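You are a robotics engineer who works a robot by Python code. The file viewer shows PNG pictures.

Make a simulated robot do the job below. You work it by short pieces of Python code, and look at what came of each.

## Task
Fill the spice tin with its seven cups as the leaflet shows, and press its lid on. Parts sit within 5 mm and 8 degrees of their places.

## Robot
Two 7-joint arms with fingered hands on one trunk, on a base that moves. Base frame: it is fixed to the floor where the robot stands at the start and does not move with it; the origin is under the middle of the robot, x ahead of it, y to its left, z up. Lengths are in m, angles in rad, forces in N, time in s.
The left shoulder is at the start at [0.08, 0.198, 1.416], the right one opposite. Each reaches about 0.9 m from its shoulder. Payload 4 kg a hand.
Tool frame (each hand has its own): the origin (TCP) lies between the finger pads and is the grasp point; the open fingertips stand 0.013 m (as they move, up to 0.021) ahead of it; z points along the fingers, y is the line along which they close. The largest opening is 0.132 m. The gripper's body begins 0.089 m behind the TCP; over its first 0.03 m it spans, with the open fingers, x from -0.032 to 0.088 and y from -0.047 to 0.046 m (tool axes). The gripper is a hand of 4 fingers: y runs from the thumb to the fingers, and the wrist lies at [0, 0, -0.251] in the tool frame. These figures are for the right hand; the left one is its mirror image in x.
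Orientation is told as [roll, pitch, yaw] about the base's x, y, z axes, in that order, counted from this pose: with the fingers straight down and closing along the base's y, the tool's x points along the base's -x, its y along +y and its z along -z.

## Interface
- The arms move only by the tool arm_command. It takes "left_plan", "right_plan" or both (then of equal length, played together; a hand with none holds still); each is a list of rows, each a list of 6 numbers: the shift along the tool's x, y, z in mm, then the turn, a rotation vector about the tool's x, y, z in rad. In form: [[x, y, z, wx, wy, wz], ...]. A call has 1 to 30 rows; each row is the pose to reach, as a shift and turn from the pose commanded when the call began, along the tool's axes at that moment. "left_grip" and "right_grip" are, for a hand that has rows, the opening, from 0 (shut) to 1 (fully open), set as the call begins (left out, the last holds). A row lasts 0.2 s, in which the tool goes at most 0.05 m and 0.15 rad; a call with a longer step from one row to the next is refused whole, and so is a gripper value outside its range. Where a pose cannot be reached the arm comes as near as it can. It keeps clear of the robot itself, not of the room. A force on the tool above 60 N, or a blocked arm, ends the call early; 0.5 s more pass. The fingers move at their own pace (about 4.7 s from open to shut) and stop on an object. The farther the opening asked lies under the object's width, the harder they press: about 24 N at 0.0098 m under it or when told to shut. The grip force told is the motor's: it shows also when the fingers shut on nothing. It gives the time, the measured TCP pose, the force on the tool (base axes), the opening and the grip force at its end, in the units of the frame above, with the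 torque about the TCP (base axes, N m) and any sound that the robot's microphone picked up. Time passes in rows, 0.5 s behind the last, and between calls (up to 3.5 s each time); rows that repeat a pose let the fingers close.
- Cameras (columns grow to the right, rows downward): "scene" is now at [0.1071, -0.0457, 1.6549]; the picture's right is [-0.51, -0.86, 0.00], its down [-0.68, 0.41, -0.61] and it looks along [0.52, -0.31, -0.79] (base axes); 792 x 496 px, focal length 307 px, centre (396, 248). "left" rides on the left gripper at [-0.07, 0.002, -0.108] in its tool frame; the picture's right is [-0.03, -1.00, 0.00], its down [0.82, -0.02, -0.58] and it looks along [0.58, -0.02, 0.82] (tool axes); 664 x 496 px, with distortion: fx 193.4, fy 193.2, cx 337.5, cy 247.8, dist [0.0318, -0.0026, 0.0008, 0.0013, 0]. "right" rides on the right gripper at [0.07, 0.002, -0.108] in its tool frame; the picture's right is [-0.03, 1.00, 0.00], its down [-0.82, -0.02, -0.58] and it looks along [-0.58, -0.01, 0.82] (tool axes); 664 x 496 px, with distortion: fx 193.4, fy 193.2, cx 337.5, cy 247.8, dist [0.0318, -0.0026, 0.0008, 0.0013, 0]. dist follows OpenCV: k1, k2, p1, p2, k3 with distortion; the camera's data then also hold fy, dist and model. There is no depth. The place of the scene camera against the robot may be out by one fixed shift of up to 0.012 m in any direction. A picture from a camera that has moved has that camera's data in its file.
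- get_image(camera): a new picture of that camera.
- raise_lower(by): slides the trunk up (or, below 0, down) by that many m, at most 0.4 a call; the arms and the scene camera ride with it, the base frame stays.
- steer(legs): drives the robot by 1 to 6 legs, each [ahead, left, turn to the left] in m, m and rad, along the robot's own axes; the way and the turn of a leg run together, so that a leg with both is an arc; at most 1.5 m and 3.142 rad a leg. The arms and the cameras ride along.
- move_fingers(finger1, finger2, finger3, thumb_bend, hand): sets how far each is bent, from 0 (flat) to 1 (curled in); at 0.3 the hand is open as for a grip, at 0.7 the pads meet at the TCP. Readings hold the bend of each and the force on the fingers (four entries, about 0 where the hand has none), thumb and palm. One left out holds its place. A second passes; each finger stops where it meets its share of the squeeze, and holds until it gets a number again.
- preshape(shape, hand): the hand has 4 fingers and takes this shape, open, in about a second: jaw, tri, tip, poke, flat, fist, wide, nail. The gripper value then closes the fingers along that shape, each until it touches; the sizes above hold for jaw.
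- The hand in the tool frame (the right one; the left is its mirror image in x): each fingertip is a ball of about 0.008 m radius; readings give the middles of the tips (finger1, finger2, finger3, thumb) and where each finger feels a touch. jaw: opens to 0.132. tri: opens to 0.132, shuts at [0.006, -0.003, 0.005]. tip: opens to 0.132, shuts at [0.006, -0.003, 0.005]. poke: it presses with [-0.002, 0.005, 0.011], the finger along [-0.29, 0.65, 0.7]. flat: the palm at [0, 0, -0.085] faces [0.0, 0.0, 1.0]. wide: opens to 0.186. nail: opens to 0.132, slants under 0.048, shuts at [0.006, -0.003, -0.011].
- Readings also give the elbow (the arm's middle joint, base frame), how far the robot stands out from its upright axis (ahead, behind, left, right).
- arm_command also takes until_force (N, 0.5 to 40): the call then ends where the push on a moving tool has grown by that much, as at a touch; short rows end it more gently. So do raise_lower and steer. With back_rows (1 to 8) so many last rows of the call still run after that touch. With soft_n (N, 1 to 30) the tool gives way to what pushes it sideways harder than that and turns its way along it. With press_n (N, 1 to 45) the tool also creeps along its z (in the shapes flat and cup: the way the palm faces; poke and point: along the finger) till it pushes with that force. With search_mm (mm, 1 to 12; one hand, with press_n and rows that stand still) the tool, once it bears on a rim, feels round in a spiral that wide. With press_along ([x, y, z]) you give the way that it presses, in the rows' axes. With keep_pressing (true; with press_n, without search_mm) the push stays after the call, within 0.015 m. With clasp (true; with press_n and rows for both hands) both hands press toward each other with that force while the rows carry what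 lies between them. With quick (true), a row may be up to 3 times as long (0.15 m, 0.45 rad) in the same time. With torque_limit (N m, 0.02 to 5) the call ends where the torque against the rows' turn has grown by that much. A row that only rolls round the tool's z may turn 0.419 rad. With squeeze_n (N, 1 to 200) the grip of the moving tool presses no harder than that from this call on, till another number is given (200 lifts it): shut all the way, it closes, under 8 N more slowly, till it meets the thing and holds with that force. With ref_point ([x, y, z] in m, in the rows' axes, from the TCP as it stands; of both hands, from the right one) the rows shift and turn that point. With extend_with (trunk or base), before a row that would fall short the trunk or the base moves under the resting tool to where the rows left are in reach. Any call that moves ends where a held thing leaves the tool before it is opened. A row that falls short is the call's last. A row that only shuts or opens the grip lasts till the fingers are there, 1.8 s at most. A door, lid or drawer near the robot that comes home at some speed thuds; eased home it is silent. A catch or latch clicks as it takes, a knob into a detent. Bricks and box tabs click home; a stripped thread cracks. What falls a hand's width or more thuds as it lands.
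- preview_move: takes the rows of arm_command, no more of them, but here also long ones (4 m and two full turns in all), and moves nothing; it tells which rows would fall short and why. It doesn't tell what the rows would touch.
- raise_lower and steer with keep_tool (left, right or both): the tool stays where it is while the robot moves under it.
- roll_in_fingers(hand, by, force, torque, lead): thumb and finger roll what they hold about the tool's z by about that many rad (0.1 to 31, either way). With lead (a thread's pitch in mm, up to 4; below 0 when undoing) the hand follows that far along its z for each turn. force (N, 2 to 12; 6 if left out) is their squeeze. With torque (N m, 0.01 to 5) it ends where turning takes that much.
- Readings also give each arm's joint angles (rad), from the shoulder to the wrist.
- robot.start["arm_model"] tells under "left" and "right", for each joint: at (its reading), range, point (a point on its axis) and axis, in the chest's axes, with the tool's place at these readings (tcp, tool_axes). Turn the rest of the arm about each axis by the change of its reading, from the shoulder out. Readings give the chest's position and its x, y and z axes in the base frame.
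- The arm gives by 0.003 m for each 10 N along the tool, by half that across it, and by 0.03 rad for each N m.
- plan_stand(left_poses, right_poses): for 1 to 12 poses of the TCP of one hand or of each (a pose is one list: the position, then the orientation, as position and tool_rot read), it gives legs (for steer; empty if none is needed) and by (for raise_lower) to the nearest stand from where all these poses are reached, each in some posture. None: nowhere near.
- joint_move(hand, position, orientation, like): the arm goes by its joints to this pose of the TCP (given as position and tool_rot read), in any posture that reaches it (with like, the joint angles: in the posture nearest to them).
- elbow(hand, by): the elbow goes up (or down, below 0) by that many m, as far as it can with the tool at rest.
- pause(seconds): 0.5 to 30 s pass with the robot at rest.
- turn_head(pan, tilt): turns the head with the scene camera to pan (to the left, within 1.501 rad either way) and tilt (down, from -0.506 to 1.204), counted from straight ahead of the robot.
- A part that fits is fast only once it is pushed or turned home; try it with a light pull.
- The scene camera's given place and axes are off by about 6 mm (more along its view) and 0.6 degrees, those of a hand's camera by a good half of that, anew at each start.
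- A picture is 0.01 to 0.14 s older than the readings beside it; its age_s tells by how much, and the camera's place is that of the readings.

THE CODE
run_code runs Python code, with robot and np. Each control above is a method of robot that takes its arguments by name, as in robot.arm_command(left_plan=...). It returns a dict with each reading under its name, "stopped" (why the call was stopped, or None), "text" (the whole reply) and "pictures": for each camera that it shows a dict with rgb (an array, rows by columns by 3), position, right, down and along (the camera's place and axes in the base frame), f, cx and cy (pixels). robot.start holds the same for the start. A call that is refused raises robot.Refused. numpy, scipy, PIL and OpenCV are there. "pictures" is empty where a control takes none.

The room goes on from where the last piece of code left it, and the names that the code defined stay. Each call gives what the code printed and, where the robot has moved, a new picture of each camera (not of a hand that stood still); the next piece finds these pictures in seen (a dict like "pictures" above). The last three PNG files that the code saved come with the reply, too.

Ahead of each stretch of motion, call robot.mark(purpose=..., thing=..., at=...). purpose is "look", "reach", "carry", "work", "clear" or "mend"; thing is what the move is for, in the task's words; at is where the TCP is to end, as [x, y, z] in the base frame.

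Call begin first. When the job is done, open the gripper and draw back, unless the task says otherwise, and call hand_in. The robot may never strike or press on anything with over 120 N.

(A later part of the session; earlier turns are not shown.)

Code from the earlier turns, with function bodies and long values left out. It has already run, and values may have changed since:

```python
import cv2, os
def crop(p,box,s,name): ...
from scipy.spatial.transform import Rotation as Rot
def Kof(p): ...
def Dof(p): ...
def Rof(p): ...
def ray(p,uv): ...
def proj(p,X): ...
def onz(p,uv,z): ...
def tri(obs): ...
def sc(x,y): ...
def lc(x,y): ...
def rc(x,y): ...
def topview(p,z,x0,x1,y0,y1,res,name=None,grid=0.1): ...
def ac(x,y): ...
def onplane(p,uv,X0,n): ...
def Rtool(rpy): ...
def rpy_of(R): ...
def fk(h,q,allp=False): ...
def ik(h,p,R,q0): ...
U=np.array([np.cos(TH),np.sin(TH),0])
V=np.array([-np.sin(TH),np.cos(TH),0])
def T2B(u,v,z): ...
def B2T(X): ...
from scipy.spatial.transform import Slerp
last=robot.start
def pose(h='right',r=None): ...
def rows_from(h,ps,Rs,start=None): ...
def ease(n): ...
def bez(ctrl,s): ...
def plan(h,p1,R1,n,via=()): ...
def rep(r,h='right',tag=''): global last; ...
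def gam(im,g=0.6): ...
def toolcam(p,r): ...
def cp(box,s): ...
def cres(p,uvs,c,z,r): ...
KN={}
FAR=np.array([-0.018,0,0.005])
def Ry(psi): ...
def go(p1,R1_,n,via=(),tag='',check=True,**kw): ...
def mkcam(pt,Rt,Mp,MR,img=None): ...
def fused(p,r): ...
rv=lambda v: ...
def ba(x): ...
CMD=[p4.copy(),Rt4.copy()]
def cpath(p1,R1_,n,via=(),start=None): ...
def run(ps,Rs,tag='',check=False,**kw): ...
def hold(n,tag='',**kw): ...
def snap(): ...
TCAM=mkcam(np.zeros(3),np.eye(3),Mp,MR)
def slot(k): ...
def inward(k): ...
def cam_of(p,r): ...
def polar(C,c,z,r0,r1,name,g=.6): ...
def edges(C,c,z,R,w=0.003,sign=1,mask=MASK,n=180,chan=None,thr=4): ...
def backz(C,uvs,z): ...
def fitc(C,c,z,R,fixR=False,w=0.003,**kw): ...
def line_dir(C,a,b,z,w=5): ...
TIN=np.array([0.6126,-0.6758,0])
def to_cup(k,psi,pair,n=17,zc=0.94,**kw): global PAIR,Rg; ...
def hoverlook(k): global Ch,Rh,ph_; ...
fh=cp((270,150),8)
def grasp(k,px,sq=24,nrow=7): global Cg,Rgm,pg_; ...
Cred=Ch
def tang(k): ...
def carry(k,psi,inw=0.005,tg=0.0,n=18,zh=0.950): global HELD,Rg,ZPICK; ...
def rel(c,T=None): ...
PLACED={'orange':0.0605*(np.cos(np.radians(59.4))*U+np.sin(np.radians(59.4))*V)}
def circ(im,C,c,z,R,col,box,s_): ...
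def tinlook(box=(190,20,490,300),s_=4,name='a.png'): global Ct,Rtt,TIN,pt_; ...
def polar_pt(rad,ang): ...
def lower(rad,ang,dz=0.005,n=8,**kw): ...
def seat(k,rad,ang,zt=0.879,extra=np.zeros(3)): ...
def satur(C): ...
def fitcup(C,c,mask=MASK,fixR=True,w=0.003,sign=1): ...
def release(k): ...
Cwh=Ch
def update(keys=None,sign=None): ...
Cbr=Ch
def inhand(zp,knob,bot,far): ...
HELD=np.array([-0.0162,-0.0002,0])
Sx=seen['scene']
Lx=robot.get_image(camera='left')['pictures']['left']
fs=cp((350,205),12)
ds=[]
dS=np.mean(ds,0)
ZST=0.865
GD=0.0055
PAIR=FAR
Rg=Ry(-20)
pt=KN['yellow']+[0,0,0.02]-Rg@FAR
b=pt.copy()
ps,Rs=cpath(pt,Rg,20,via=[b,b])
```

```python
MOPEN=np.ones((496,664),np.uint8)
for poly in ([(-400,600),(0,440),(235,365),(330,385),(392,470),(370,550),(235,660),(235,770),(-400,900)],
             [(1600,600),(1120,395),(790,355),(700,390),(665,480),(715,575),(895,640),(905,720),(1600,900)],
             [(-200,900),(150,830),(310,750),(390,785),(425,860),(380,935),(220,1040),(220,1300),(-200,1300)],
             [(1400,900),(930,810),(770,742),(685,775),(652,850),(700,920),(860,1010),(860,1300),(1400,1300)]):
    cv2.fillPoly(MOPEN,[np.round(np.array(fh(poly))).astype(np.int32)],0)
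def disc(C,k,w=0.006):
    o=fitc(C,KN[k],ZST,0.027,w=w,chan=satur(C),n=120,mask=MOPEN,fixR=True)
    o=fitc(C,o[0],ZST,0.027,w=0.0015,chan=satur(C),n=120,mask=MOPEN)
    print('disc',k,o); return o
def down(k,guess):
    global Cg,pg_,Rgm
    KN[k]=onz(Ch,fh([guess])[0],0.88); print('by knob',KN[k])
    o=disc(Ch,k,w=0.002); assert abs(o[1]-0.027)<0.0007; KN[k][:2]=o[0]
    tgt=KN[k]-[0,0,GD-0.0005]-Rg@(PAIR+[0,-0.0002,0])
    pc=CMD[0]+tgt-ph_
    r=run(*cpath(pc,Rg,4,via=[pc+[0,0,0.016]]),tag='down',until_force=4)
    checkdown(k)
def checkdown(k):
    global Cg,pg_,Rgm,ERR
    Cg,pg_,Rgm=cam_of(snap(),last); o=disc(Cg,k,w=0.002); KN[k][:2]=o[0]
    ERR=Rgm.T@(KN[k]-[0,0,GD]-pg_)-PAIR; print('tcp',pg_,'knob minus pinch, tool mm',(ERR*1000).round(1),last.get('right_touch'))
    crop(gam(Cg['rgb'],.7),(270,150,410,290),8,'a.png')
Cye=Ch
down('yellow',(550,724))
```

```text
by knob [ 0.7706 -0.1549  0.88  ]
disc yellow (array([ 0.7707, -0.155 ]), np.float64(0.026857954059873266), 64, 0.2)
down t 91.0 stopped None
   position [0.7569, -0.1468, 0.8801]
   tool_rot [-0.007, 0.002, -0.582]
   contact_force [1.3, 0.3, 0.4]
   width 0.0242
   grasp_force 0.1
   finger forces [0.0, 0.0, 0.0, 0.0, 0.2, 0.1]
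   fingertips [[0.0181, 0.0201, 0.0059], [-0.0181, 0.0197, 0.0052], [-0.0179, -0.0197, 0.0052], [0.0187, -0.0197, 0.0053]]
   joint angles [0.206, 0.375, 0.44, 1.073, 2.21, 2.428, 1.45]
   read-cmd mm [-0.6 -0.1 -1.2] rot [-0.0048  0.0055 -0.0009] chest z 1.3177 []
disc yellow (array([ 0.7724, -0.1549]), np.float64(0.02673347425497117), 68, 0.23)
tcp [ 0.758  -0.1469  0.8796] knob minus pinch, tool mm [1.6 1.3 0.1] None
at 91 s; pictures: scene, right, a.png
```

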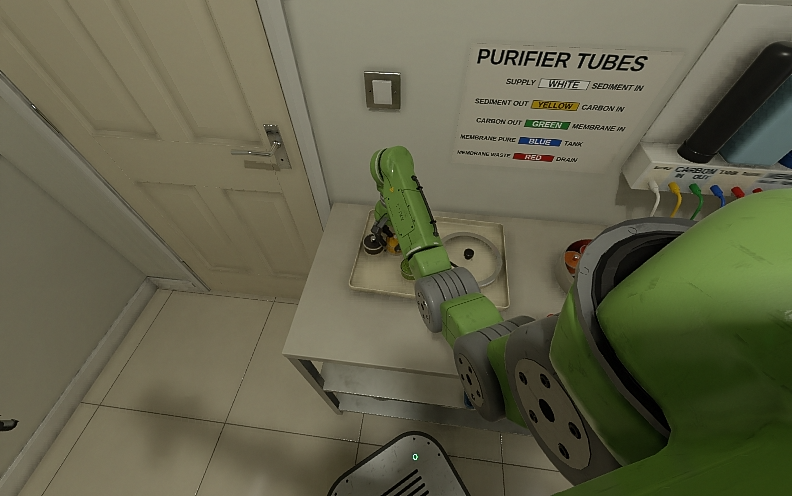

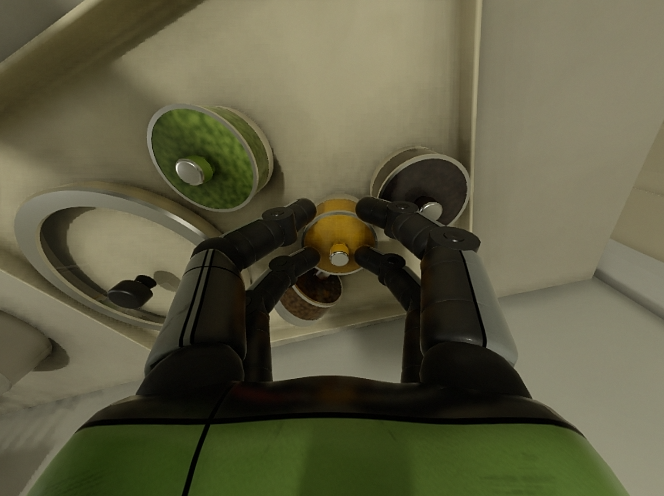

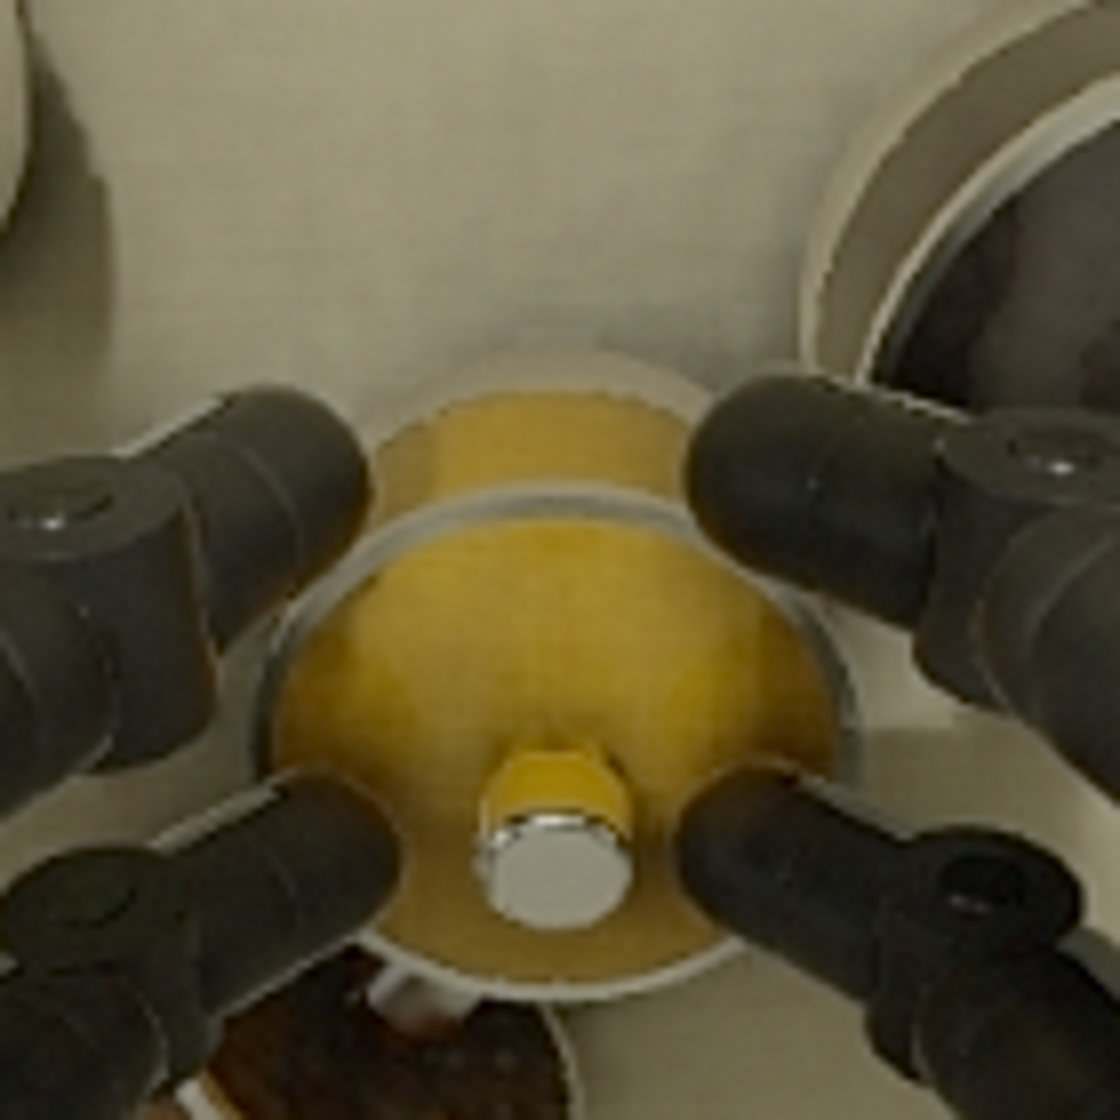

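```python
def close(k,sq=14,nrow=8,gain=1.0):
    global Cg,pg_,Rgm
    e=ERR*gain+[0,0.0002,0]
    r=run([CMD[0]+Rgm@e]*nrow,[Rg]*nrow,tag='close',right_grip=0.0,squeeze_n=sq)
    heldlook()
def heldlook(name='a.png'):
    global Cg,pg_,Rgm
    Cg,pg_,Rgm=cam_of(snap(),last); print('now',pg_,last.get('right_touch'))
    crop(gam(Cg['rgb'],.7),(270,150,410,290),8,name)
def refcup(C,k):
    return fitc(C,KN[k],ZST,0.027,w=0.003,chan=satur(C),n=90)
g0=refcup(Cg,'green'); 
close('yellow')
g1=refcup(Cg,'green'); print(g0,g1)
print('knob minus pinch',(Rgm.T@(KN['yellow']+np.r_[g1[0]-g0[0],0]-[0,0,GD]-pg_)-PAIR)*1000)
```

```text
close t 92.7 stopped None
   position [0.7557, -0.1451, 0.8797]
   tool_rot [-0.007, 0.002, -0.582]
   contact_force [-0.1, -0.3, -0.5]
   width 0.0031
   grasp_force 2.6
   finger forces [0.0, 3.7, 3.5, 0.1, 0.1, 0.0]
   fingertips [[0.0179, 0.0074, 0.0035], [-0.0172, 0.0136, 0.0054], [-0.0179, -0.0129, 0.0049], [0.0178, -0.0066, 0.004]]
   joint angles [0.202, 0.377, 0.44, 1.073, 2.21, 2.428, 1.454]
   read-cmd mm [-1.3 -0.6 -1.6] rot [-0.0048  0.0055 -0.0009] chest z 1.3177 []
now [ 0.7558 -0.145   0.8806] [None, [-0.0179, 0.0075, 0.0041], [-0.0181, -0.0066, 0.0049], None]
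(array([ 0.6805, -0.1866]), np.float64(0.026847187653032626), 90, 0.1) (array([ 0.6784, -0.187 ]), np.float64(0.027035181304712504), 90, 0.1)
knob minus pinch [ 0.2133 -0.5965  1.1139]
at 93 s; pictures: scene, right, a.png
```

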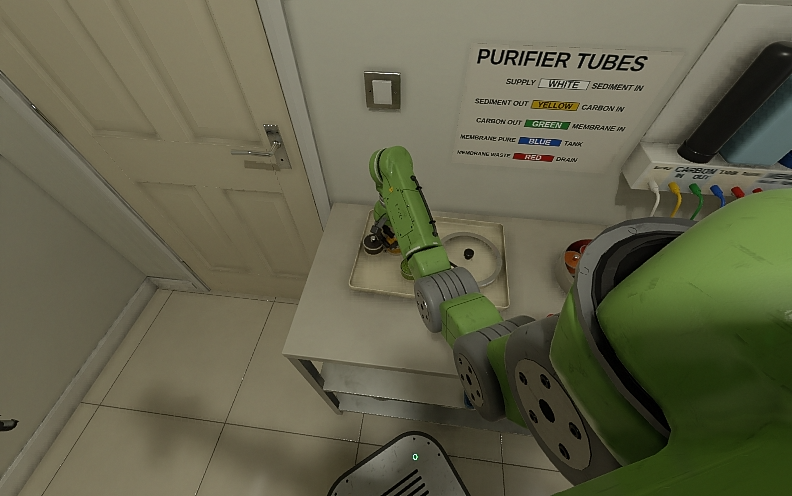

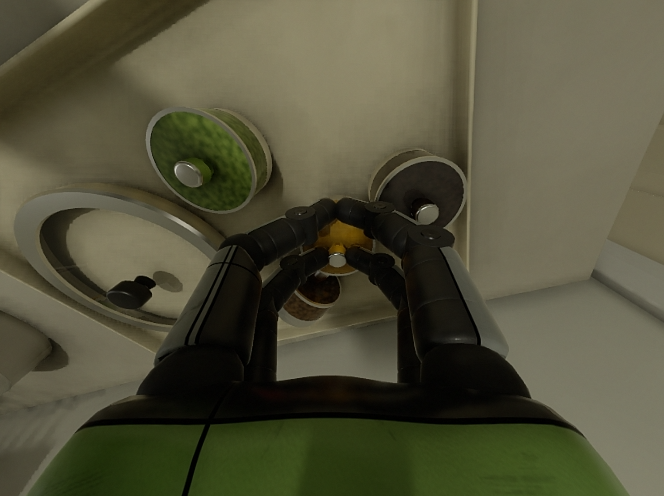

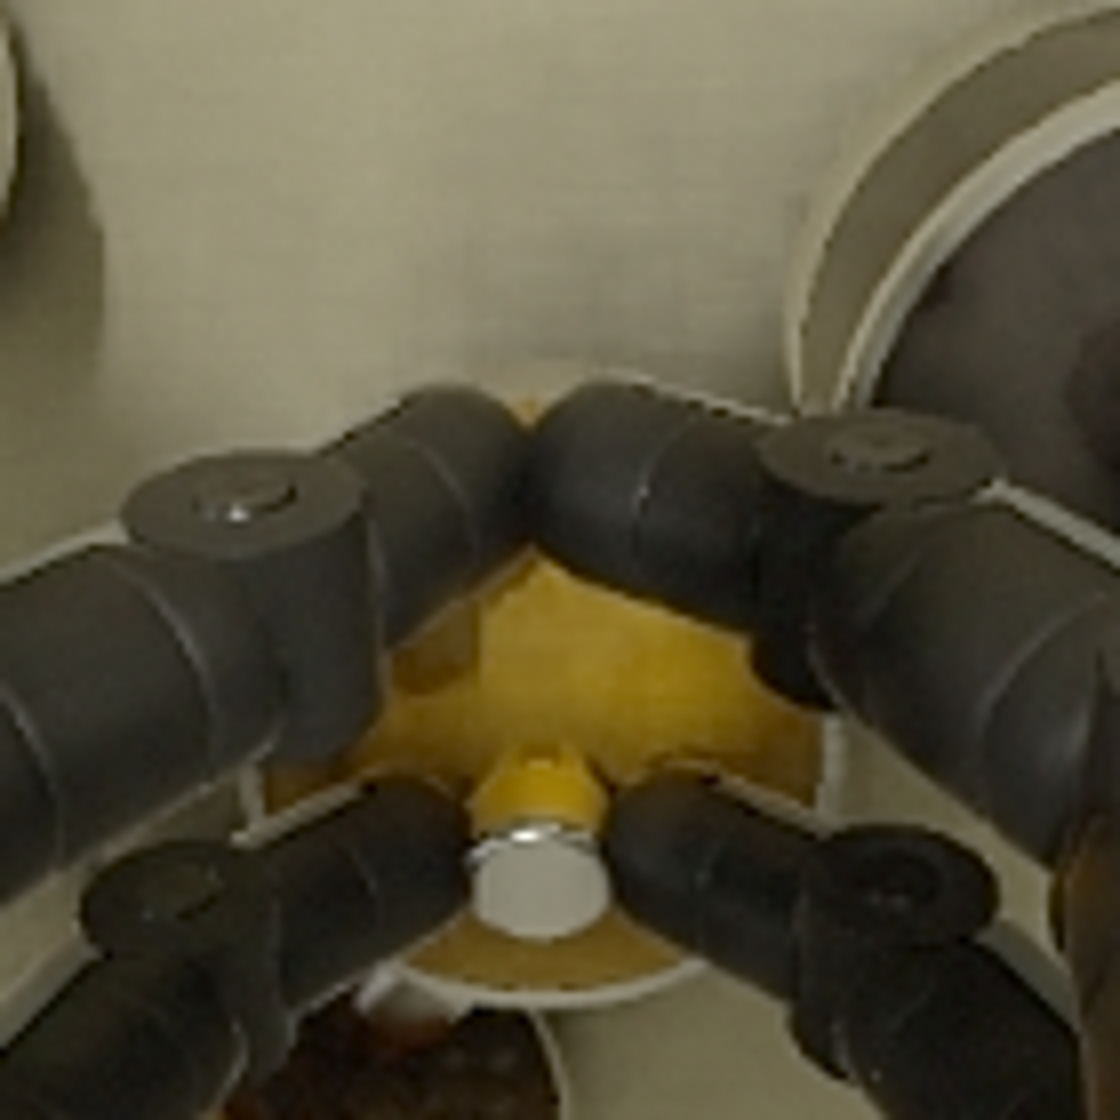

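```python
def patchshift(A,B,box=(322,250,352,278)):
    a=cv2.resize(A[box[1]:box[3],box[0]:box[2]],None,fx=8,fy=8,interpolation=cv2.INTER_CUBIC)
    b=cv2.resize(B[box[1]-5:box[3]+5,box[0]-5:box[2]+5],None,fx=8,fy=8,interpolation=cv2.INTER_CUBIC)
    m=cv2.matchTemplate(b,a,cv2.TM_CCOEFF_NORMED); _,v,_,l=cv2.minMaxLoc(m); return (np.array(l)-40)/8,round(v,2)
def lift(k,away=np.zeros(3),psi=None):
    global ZPICK
    ZPICK=pg_[2]; A=Cg['rgb']
    Rp=Rg if psi is None else Ry(psi)
    robot.mark(purpose="carry",thing=k+" cup",at=list(map(float,slot(k)-Rp@(PAIR*[1,1,0])+[0,0,0.88])))
    p0=CMD[0].copy()
    ps=[p0+[0,0,0.003]+away*0.2,p0+[0,0,0.008]+away*.7,p0+[0,0,0.015]+away,p0+[0,0,0.02]+away]
    r=run(ps,[Rg]*4,tag='lift'); heldlook(); print('shift px',patchshift(A,Cg['rgb']))
lift('yellow',away=0.004*(np.cos(2.27)*U+np.sin(2.27)*V))
```

```text
lift t 93.8 stopped None
   position [0.754, -0.141, 0.8986]
   tool_rot [-0.005, 0.003, -0.582]
   contact_force [0.6, -0.2, -0.8]
   width 0.003
   grasp_force 2.7
   finger forces [0.0, 3.5, 3.4, 0.0, 0.0, 0.0]
   fingertips [[0.0179, 0.0074, 0.0035], [-0.0172, 0.0136, 0.0054], [-0.0179, -0.0129, 0.0049], [0.0178, -0.0066, 0.004]]
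   joint angles [0.195, 0.363, 0.501, 1.068, 2.147, 2.512, 1.396]
   read-cmd mm [-1.2 -0.  -2.7] rot [-0.0025  0.0053 -0.0009] chest z 1.3177 []
now [ 0.7548 -0.1419  0.8993] [None, [-0.0173, 0.0067, 0.0064], [-0.0185, -0.007, 0.0062], None]
shift px (array([ 0.  , -0.25]), 0.95)
at 94 s; pictures: scene, right, a.png
```

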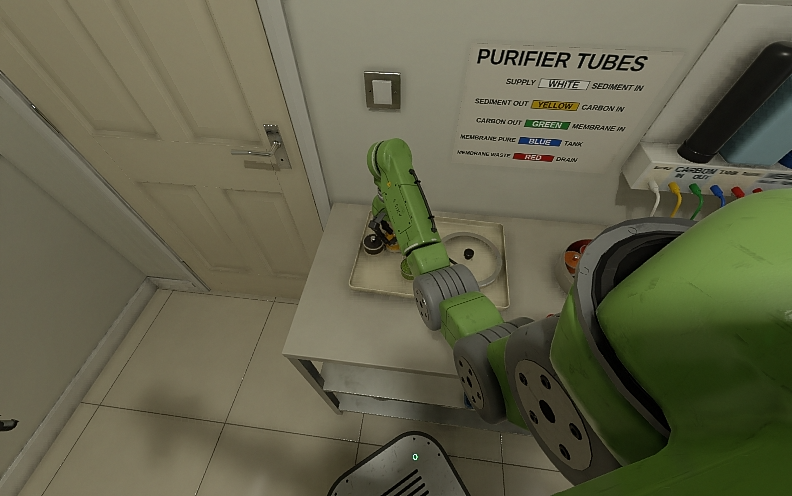

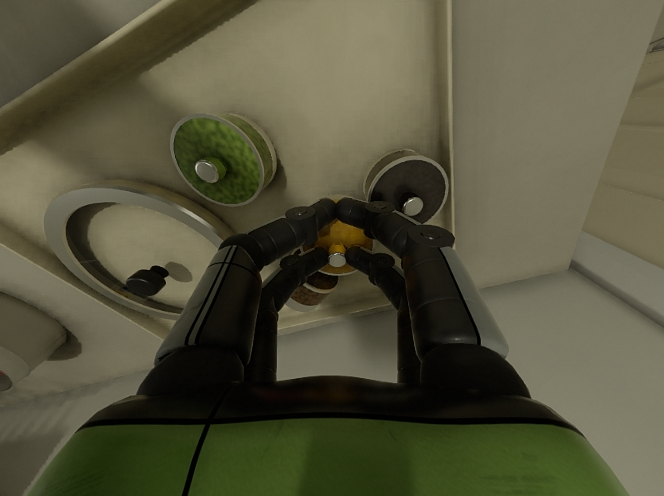

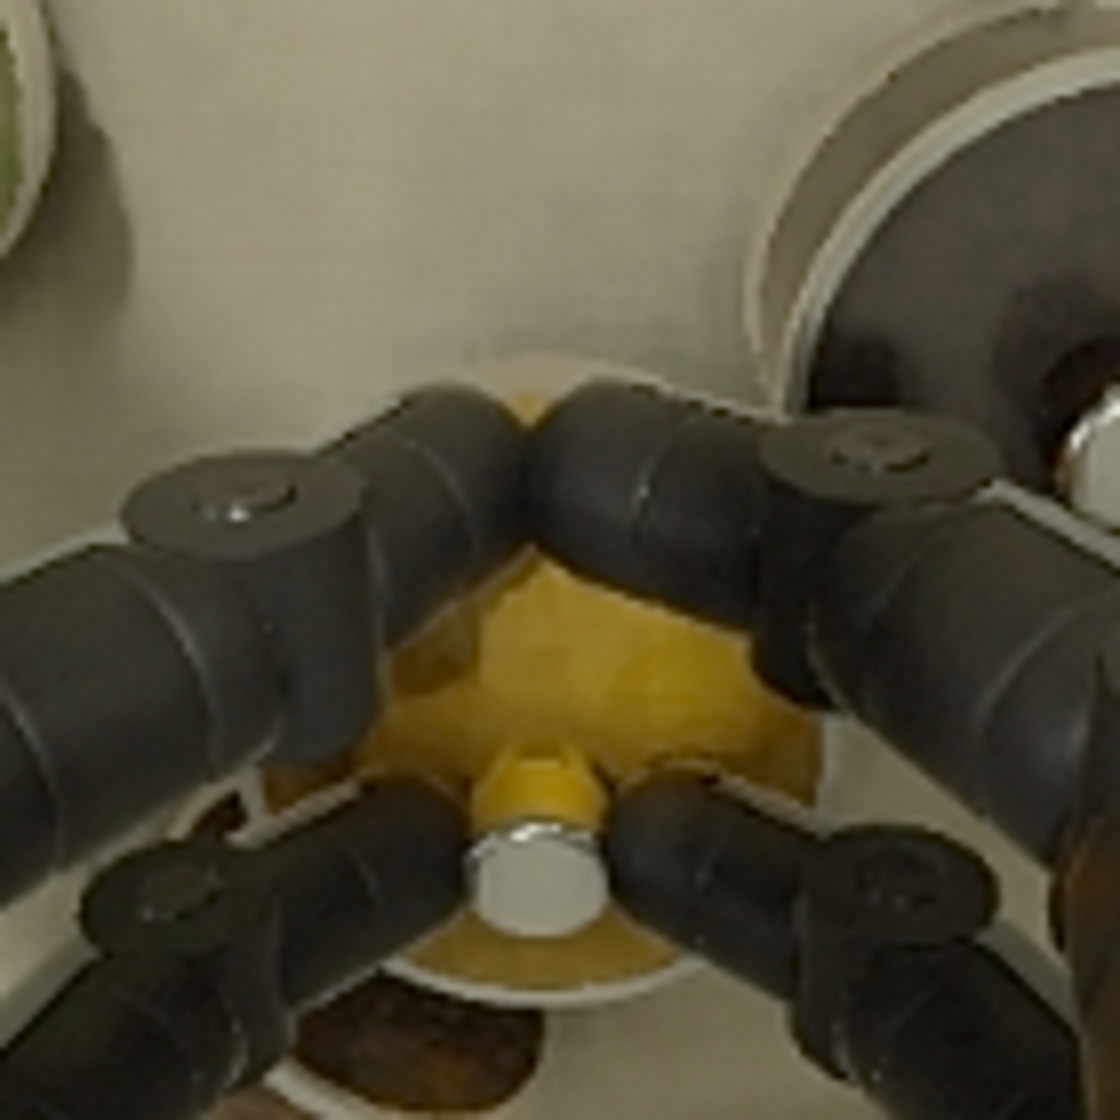

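```python
def carry2(k,psi,tgt,n=21,zh=0.950,held=None):
    global Rg,HELD
    A=Cg['rgb']
    R_0=CMD[1];Rg=Ry(psi); HELD=np.array([PAIR[0]+0.0004,-0.0001,0]) if held is None else np.array(held)
    ph=tgt-Rg@HELD; ph[2]=zh
    p0=CMD[0].copy(); up=[p0+[0,0,0.005],p0+[0,0,0.016],p0+[0,0,0.031],p0+[0,0,0.046]]
    a=p0.copy();a[2]=0.972;b=ph.copy();b[2]=0.962
    s_=ease(n); s_=0.95*s_+0.05*np.sin(np.arange(1,n+1)/n*np.pi/2)
    ps=up+list(bez([up[-1],a,a,b,ph],s_)); Rs=[R_0]*4+list(Slerp([0,1],Rot.from_matrix([R_0,Rg]))(np.clip(ease(n),0,1)).as_matrix())
    r=run(ps,Rs,tag='carry '+k,check=True); tinlook(); print('shift px',patchshift(A,Ct['rgb'])); return r
r=carry2('yellow',-20,polar_pt(10,180)); update(['orange','red'])
```

```text
carry yellow t 100.0 stopped None
   position [0.589, -0.6629, 0.9493]
   tool_rot [-0.005, 0.005, -0.582]
   contact_force [1.1, -0.3, -1.3]
   width 0.003
   grasp_force 2.8
   finger forces [0.0, 3.3, 3.2, 0.0, 0.0, 0.1]
   fingertips [[0.0179, 0.0074, 0.0035], [-0.0172, 0.0136, 0.0054], [-0.0179, -0.0129, 0.0049], [0.0178, -0.0066, 0.004]]
   joint angles [1.314, 0.3, 0.895, 0.735, 2.149, 2.505, 0.281]
   read-cmd mm [ 0.1  1.1 -0.7] rot [-0.0014  0.0069 -0.0009] chest z 1.316 []
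tin [ 0.6125 -0.6754] R 0.0901 dz -0.0002 79 0.09 tcp [ 0.5893 -0.663   0.9492]
floor (array([ 0.6163, -0.6773]), 0.09, 83, 0.54)
held at (9.1, 177.0)
orange knob pred [828. 850.]
red knob pred [677. 981.]
white knob pred [475. 966.]
shift px (array([ 0.125, -0.25 ]), 0.89)
orange -
red -
at 100 s; pictures: scene, right, a.png, b.png
```

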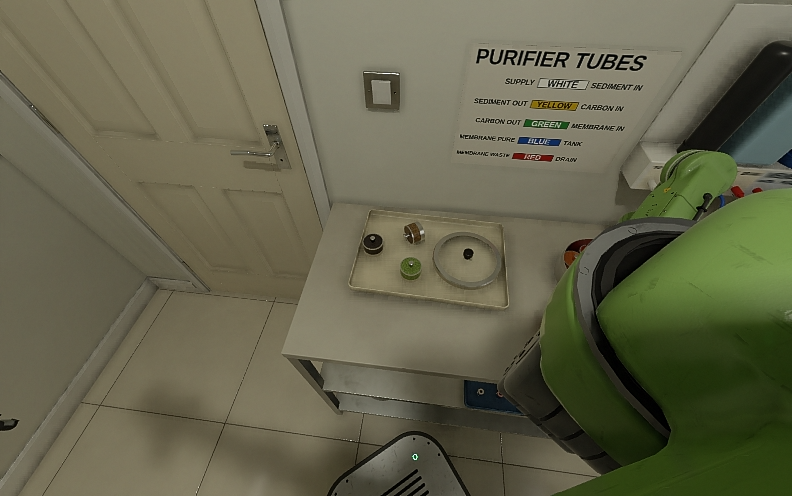

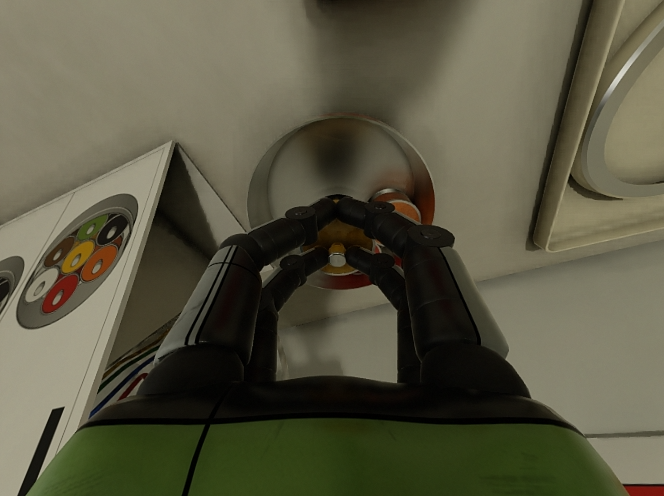

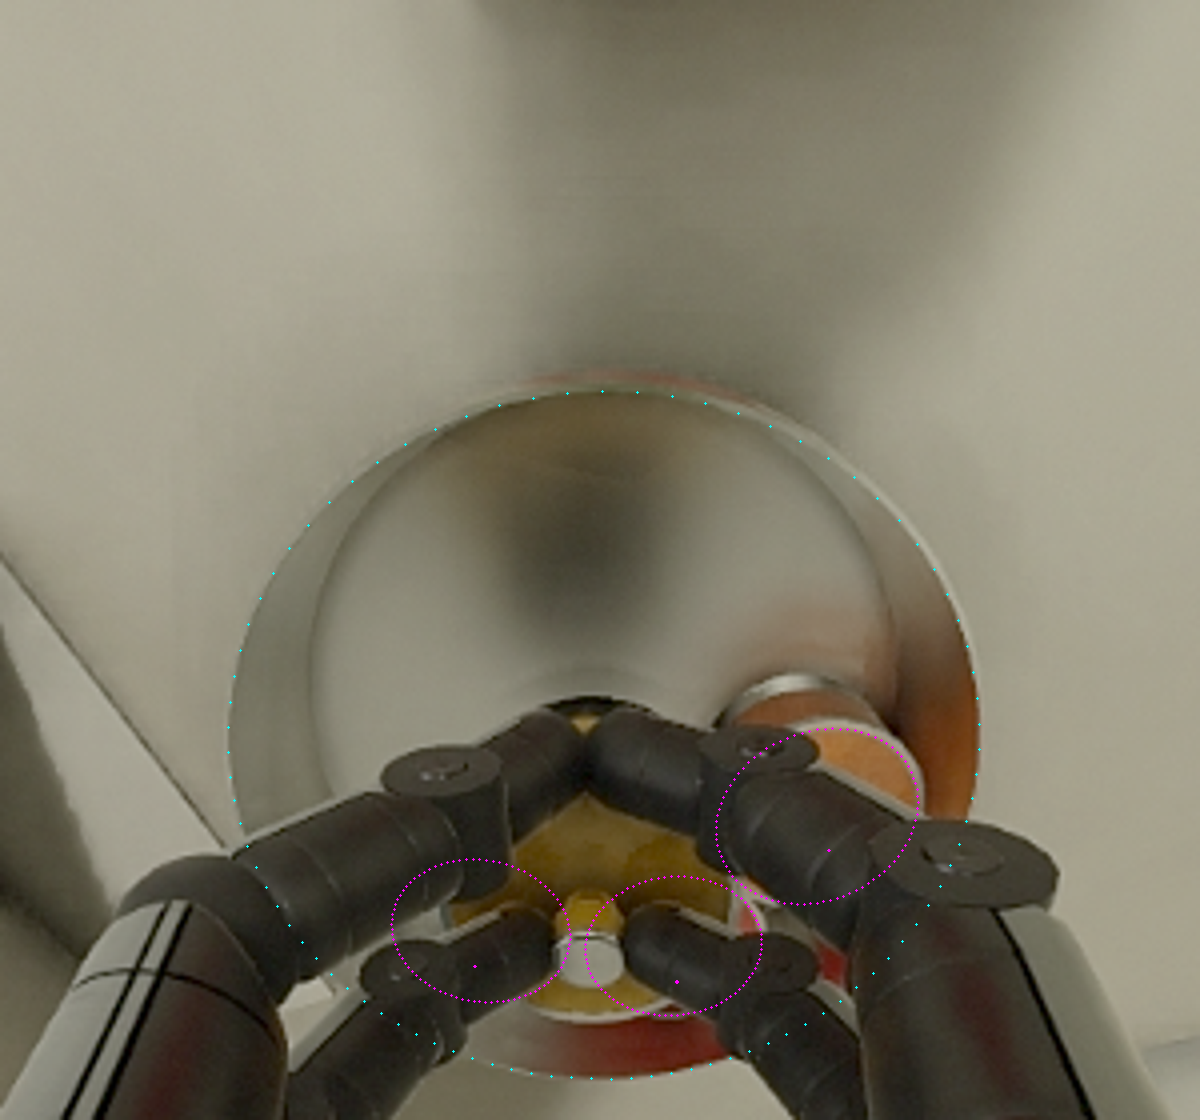

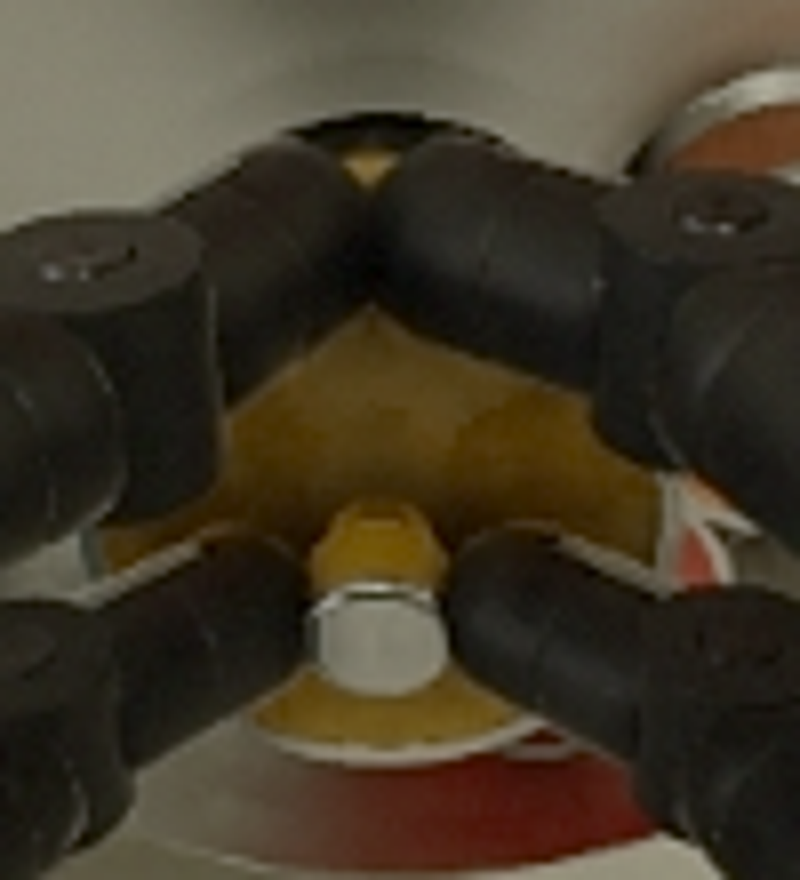

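```python
Cleaf=Ct
r=lower(7,180)
```

```text
d [ 0.0019 -0.0009 -0.0635]
lower t 103.5 stopped None
   position [0.5918, -0.665, 0.8852]
   tool_rot [-0.005, 0.005, -0.582]
   contact_force [-0.3, 0.2, -0.3]
   width 0.003
   grasp_force 2.9
   finger forces [0.0, 3.3, 3.3, 0.1, 0.0, 0.0]
   fingertips [[0.0179, 0.0074, 0.0035], [-0.0172, 0.0136, 0.0054], [-0.0179, -0.0129, 0.0049], [0.0178, -0.0066, 0.004]]
   joint angles [1.311, 0.333, 0.681, 0.801, 2.306, 2.286, 0.442]
   read-cmd mm [ 0.9 -0.  -1.3] rot [-0.0014  0.0069 -0.0009] chest z 1.316 []
tin [ 0.612  -0.6759] R 0.0893 dz 0.0009 71 0.1 tcp [ 0.5922 -0.665   0.8863]
floor (array([ 0.616 , -0.6777]), 0.09, 78, 0.38)
held at (5.4, -178.4)
orange knob pred [832. 810.]
red knob pred [674. 922.]
white knob pred [474. 909.]
at 104 s; pictures: scene, right, a.png, b.png
```

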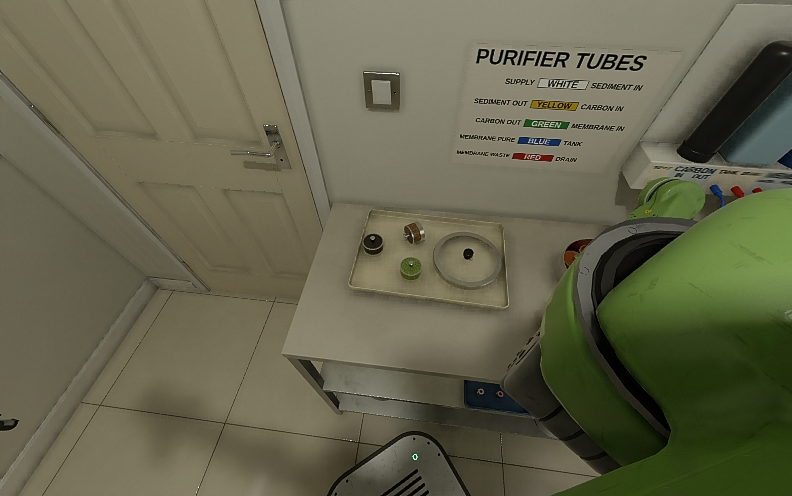

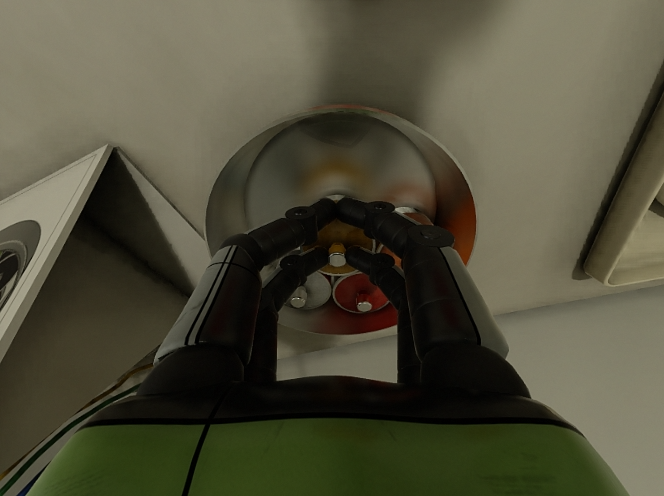

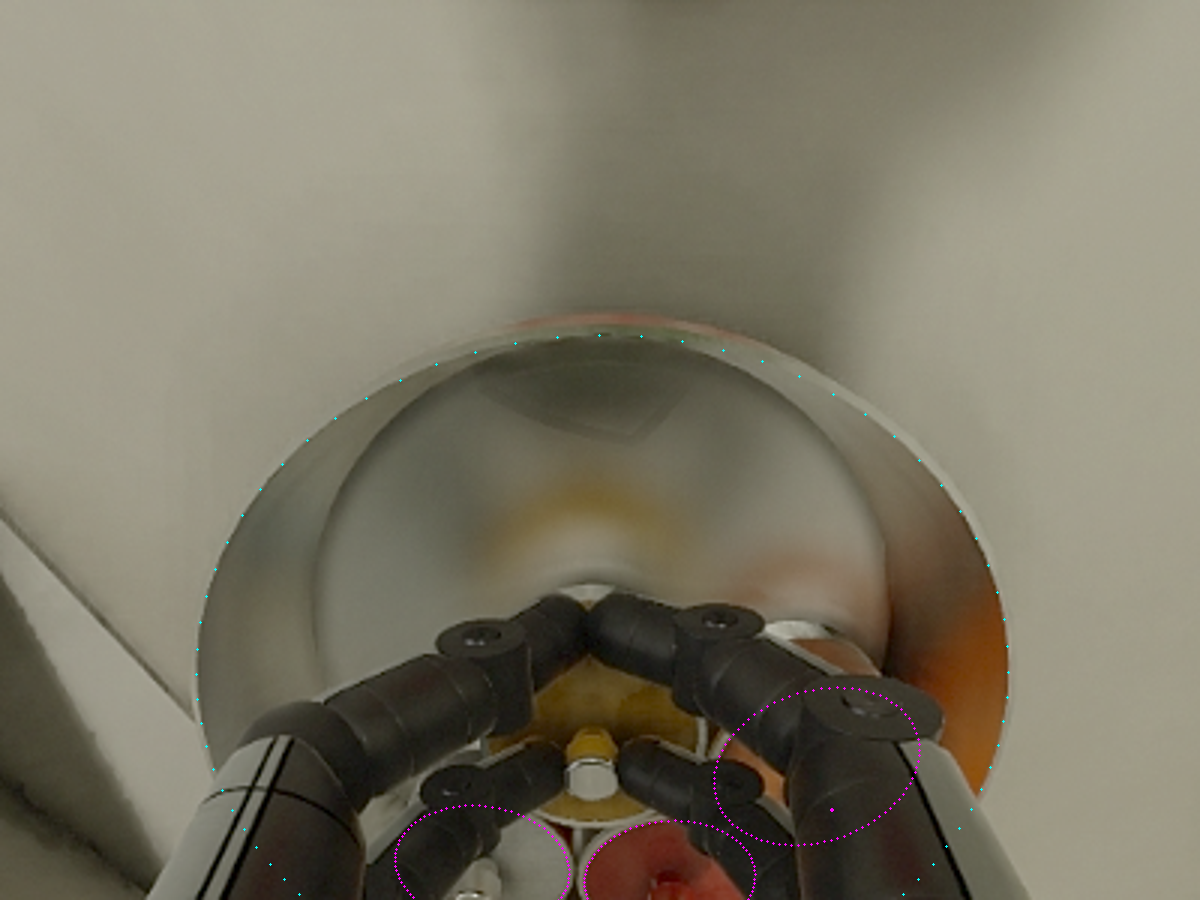

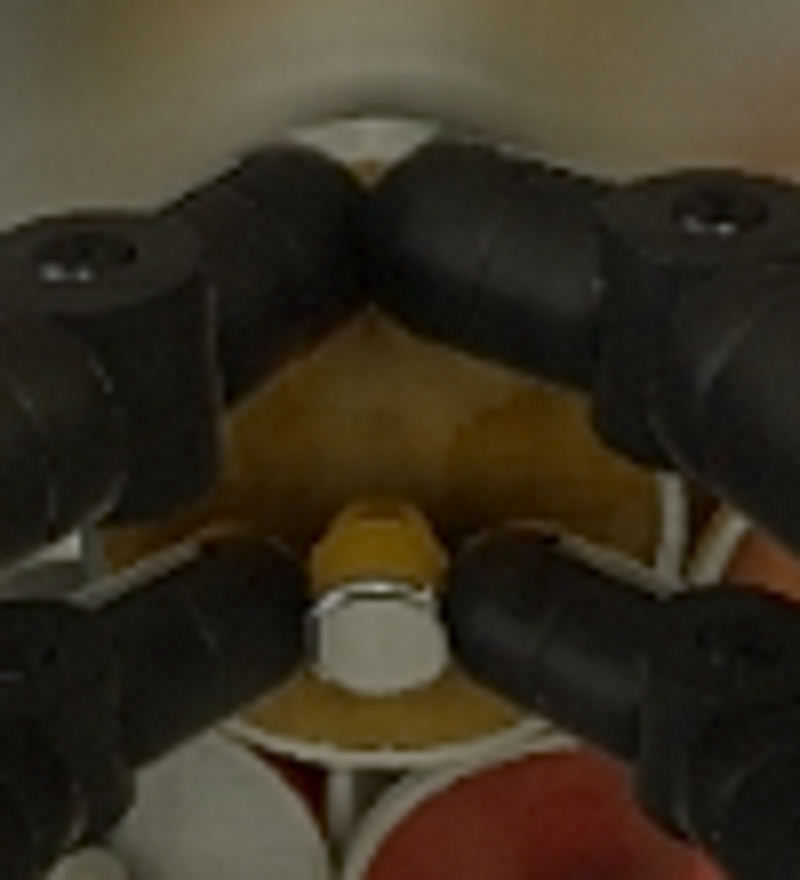

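```python
r=seat('yellow',0.5,0,zt=0.8803)
```

```text
d [ 0.0058 -0.0012  0.    ] 0.0060122794377395206
set t 104.7 stopped None
   position [0.5982, -0.6668, 0.88]
   tool_rot [-0.005, 0.005, -0.582]
   contact_force [-2.1, -0.5, -0.4]
   width 0.003
   grasp_force 2.7
   finger forces [0.0, 3.3, 3.4, 0.0, 0.0, 0.1]
   fingertips [[0.0179, 0.0074, 0.0035], [-0.0172, 0.0136, 0.0054], [-0.0179, -0.0129, 0.0049], [0.0178, -0.0066, 0.004]]
   joint angles [1.306, 0.363, 0.642, 0.789, 2.327, 2.253, 0.469]
   read-cmd mm [ 1.5 -0.6 -0.5] rot [-0.0014  0.0069 -0.0009] chest z 1.316 []
tin [ 0.6125 -0.6758] R 0.0897 dz 0.0003 71 0.01 tcp [ 0.5984 -0.6667  0.8809]
floor (array([ 0.6163, -0.6774]), 0.09, 81, 0.42)
held at (0.8, -41.2)
orange knob pred [837. 807.]
red knob pred [671. 925.]
white knob pred [462. 911.]
at 105 s; pictures: scene, right, a.png, b.png
```

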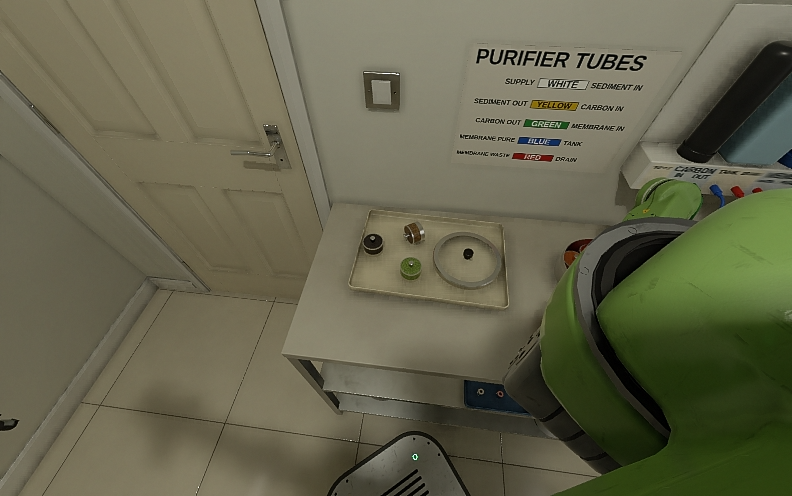

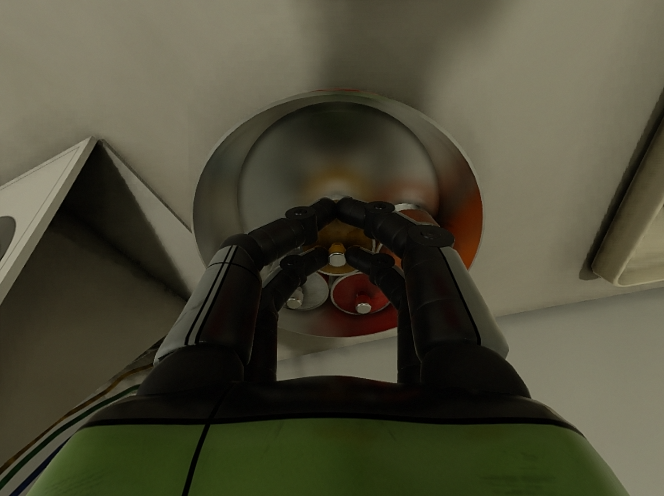

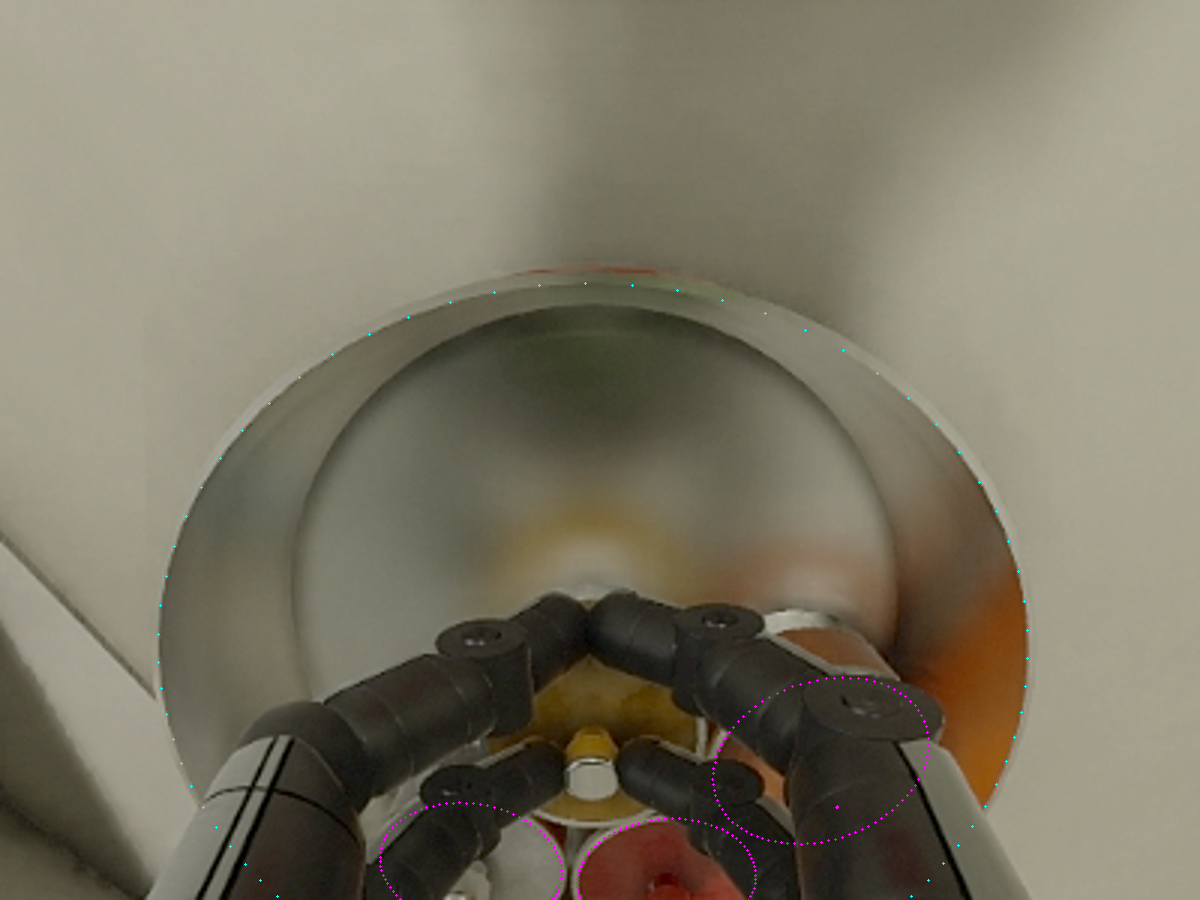

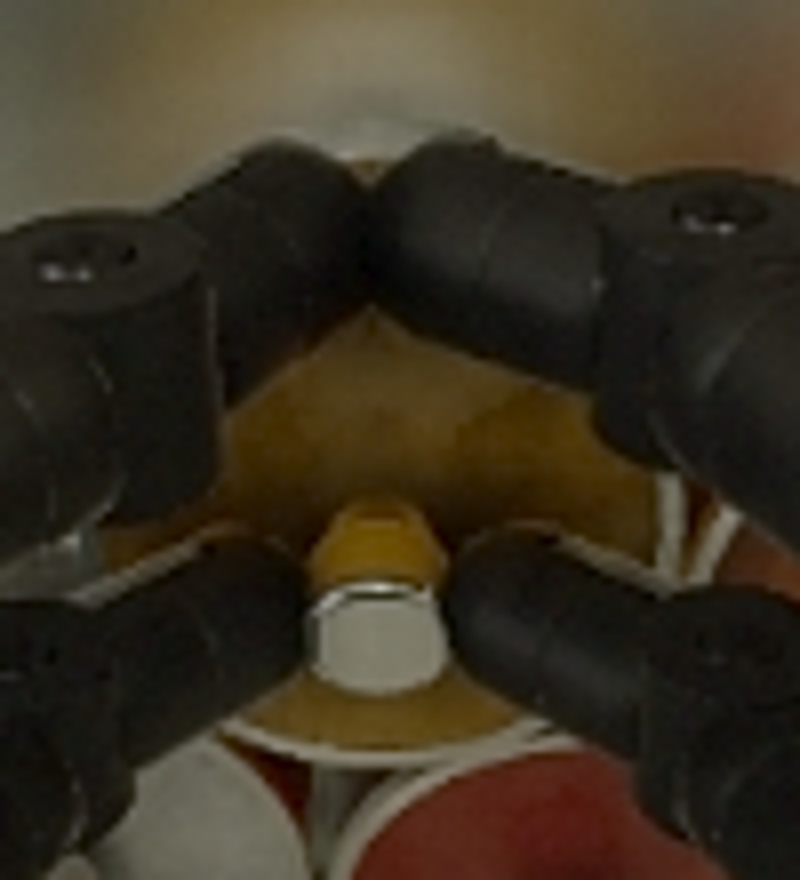

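```python
release('yellow')
r=to_cup('black',90,FAR,n=20); hoverlook('black'); Cbl=Ch
```

```text
open t 105.7 stopped None
   position [0.5984, -0.6667, 0.8805]
   tool_rot [-0.005, 0.003, -0.582]
   contact_force [-0.6, -0.7, -0.3]
   width 0.0236
   grasp_force 0.0
   finger forces [0.1, 0.0, 0.0, 0.0, 0.1, 0.0]
   fingertips [[0.0183, 0.0182, 0.005], [-0.0179, 0.0201, 0.0049], [-0.0188, -0.0203, 0.0047], [0.0178, -0.0201, 0.0053]]
   joint angles [1.306, 0.363, 0.642, 0.791, 2.327, 2.253, 0.469]
   read-cmd mm [ 1.7 -0.5  0. ] rot [-0.0025  0.0053 -0.0009] chest z 1.316 []
None
[[0.734, -0.511, 0.89], [0.734, -0.511, 0.908], [0.734, -0.509, 0.924], [0.735, -0.494, 0.937], [0.737, -0.469, 0.943], [0.739, -0.439, 0.947], [0.741, -0.406, 0.948], [0.744, -0.369, 0.949], [0.746, -0.33, 0.949], [0.749, -0.289, 0.949], [0.752, -0.247, 0.948], [0.755, -0.204, 0.947], [0.758, -0.162, 0.945], [0.761, -0.121, 0.943], [0.764, -0.082, 0.941], [0.766, -0.046, 0.939], [0.769, -0.013, 0.936], [0.771, 0.016, 0.933], [0.772, 0.04, 0.929], [0.774, 0.059, 0.924], [0.774, 0.07, 0.914], [0.774, 0.071, 0.905], [0.774, 0.071, 0.901]]
to black t 111.4 stopped None
   position [0.7697, -0.1081, 0.8993]
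   tool_rot [0.003, 0.003, 1.339]
   contact_force [-0.3, 0.2, -0.3]
   width 0.0239
   grasp_force 0.0
   finger forces [0.0, 0.0, 0.0, 0.0, 0.0, 0.1]
   fingertips [[0.0183, 0.0202, 0.0051], [-0.0179, 0.0201, 0.0049], [-0.0188, -0.0203, 0.0047], [0.0178, -0.0201, 0.0053]]
   joint angles [0.141, 0.351, 0.799, 0.63, 2.347, 2.229, -0.269]
   read-cmd mm [-0.3  0.7 -1.7] rot [-0.0022  0.0036  0.0002] chest z 1.3166 []
pred [527.2554 761.1143] fused [ 0.7692 -0.1083  0.8994]
at 111 s; pictures: scene, right, a.png
```

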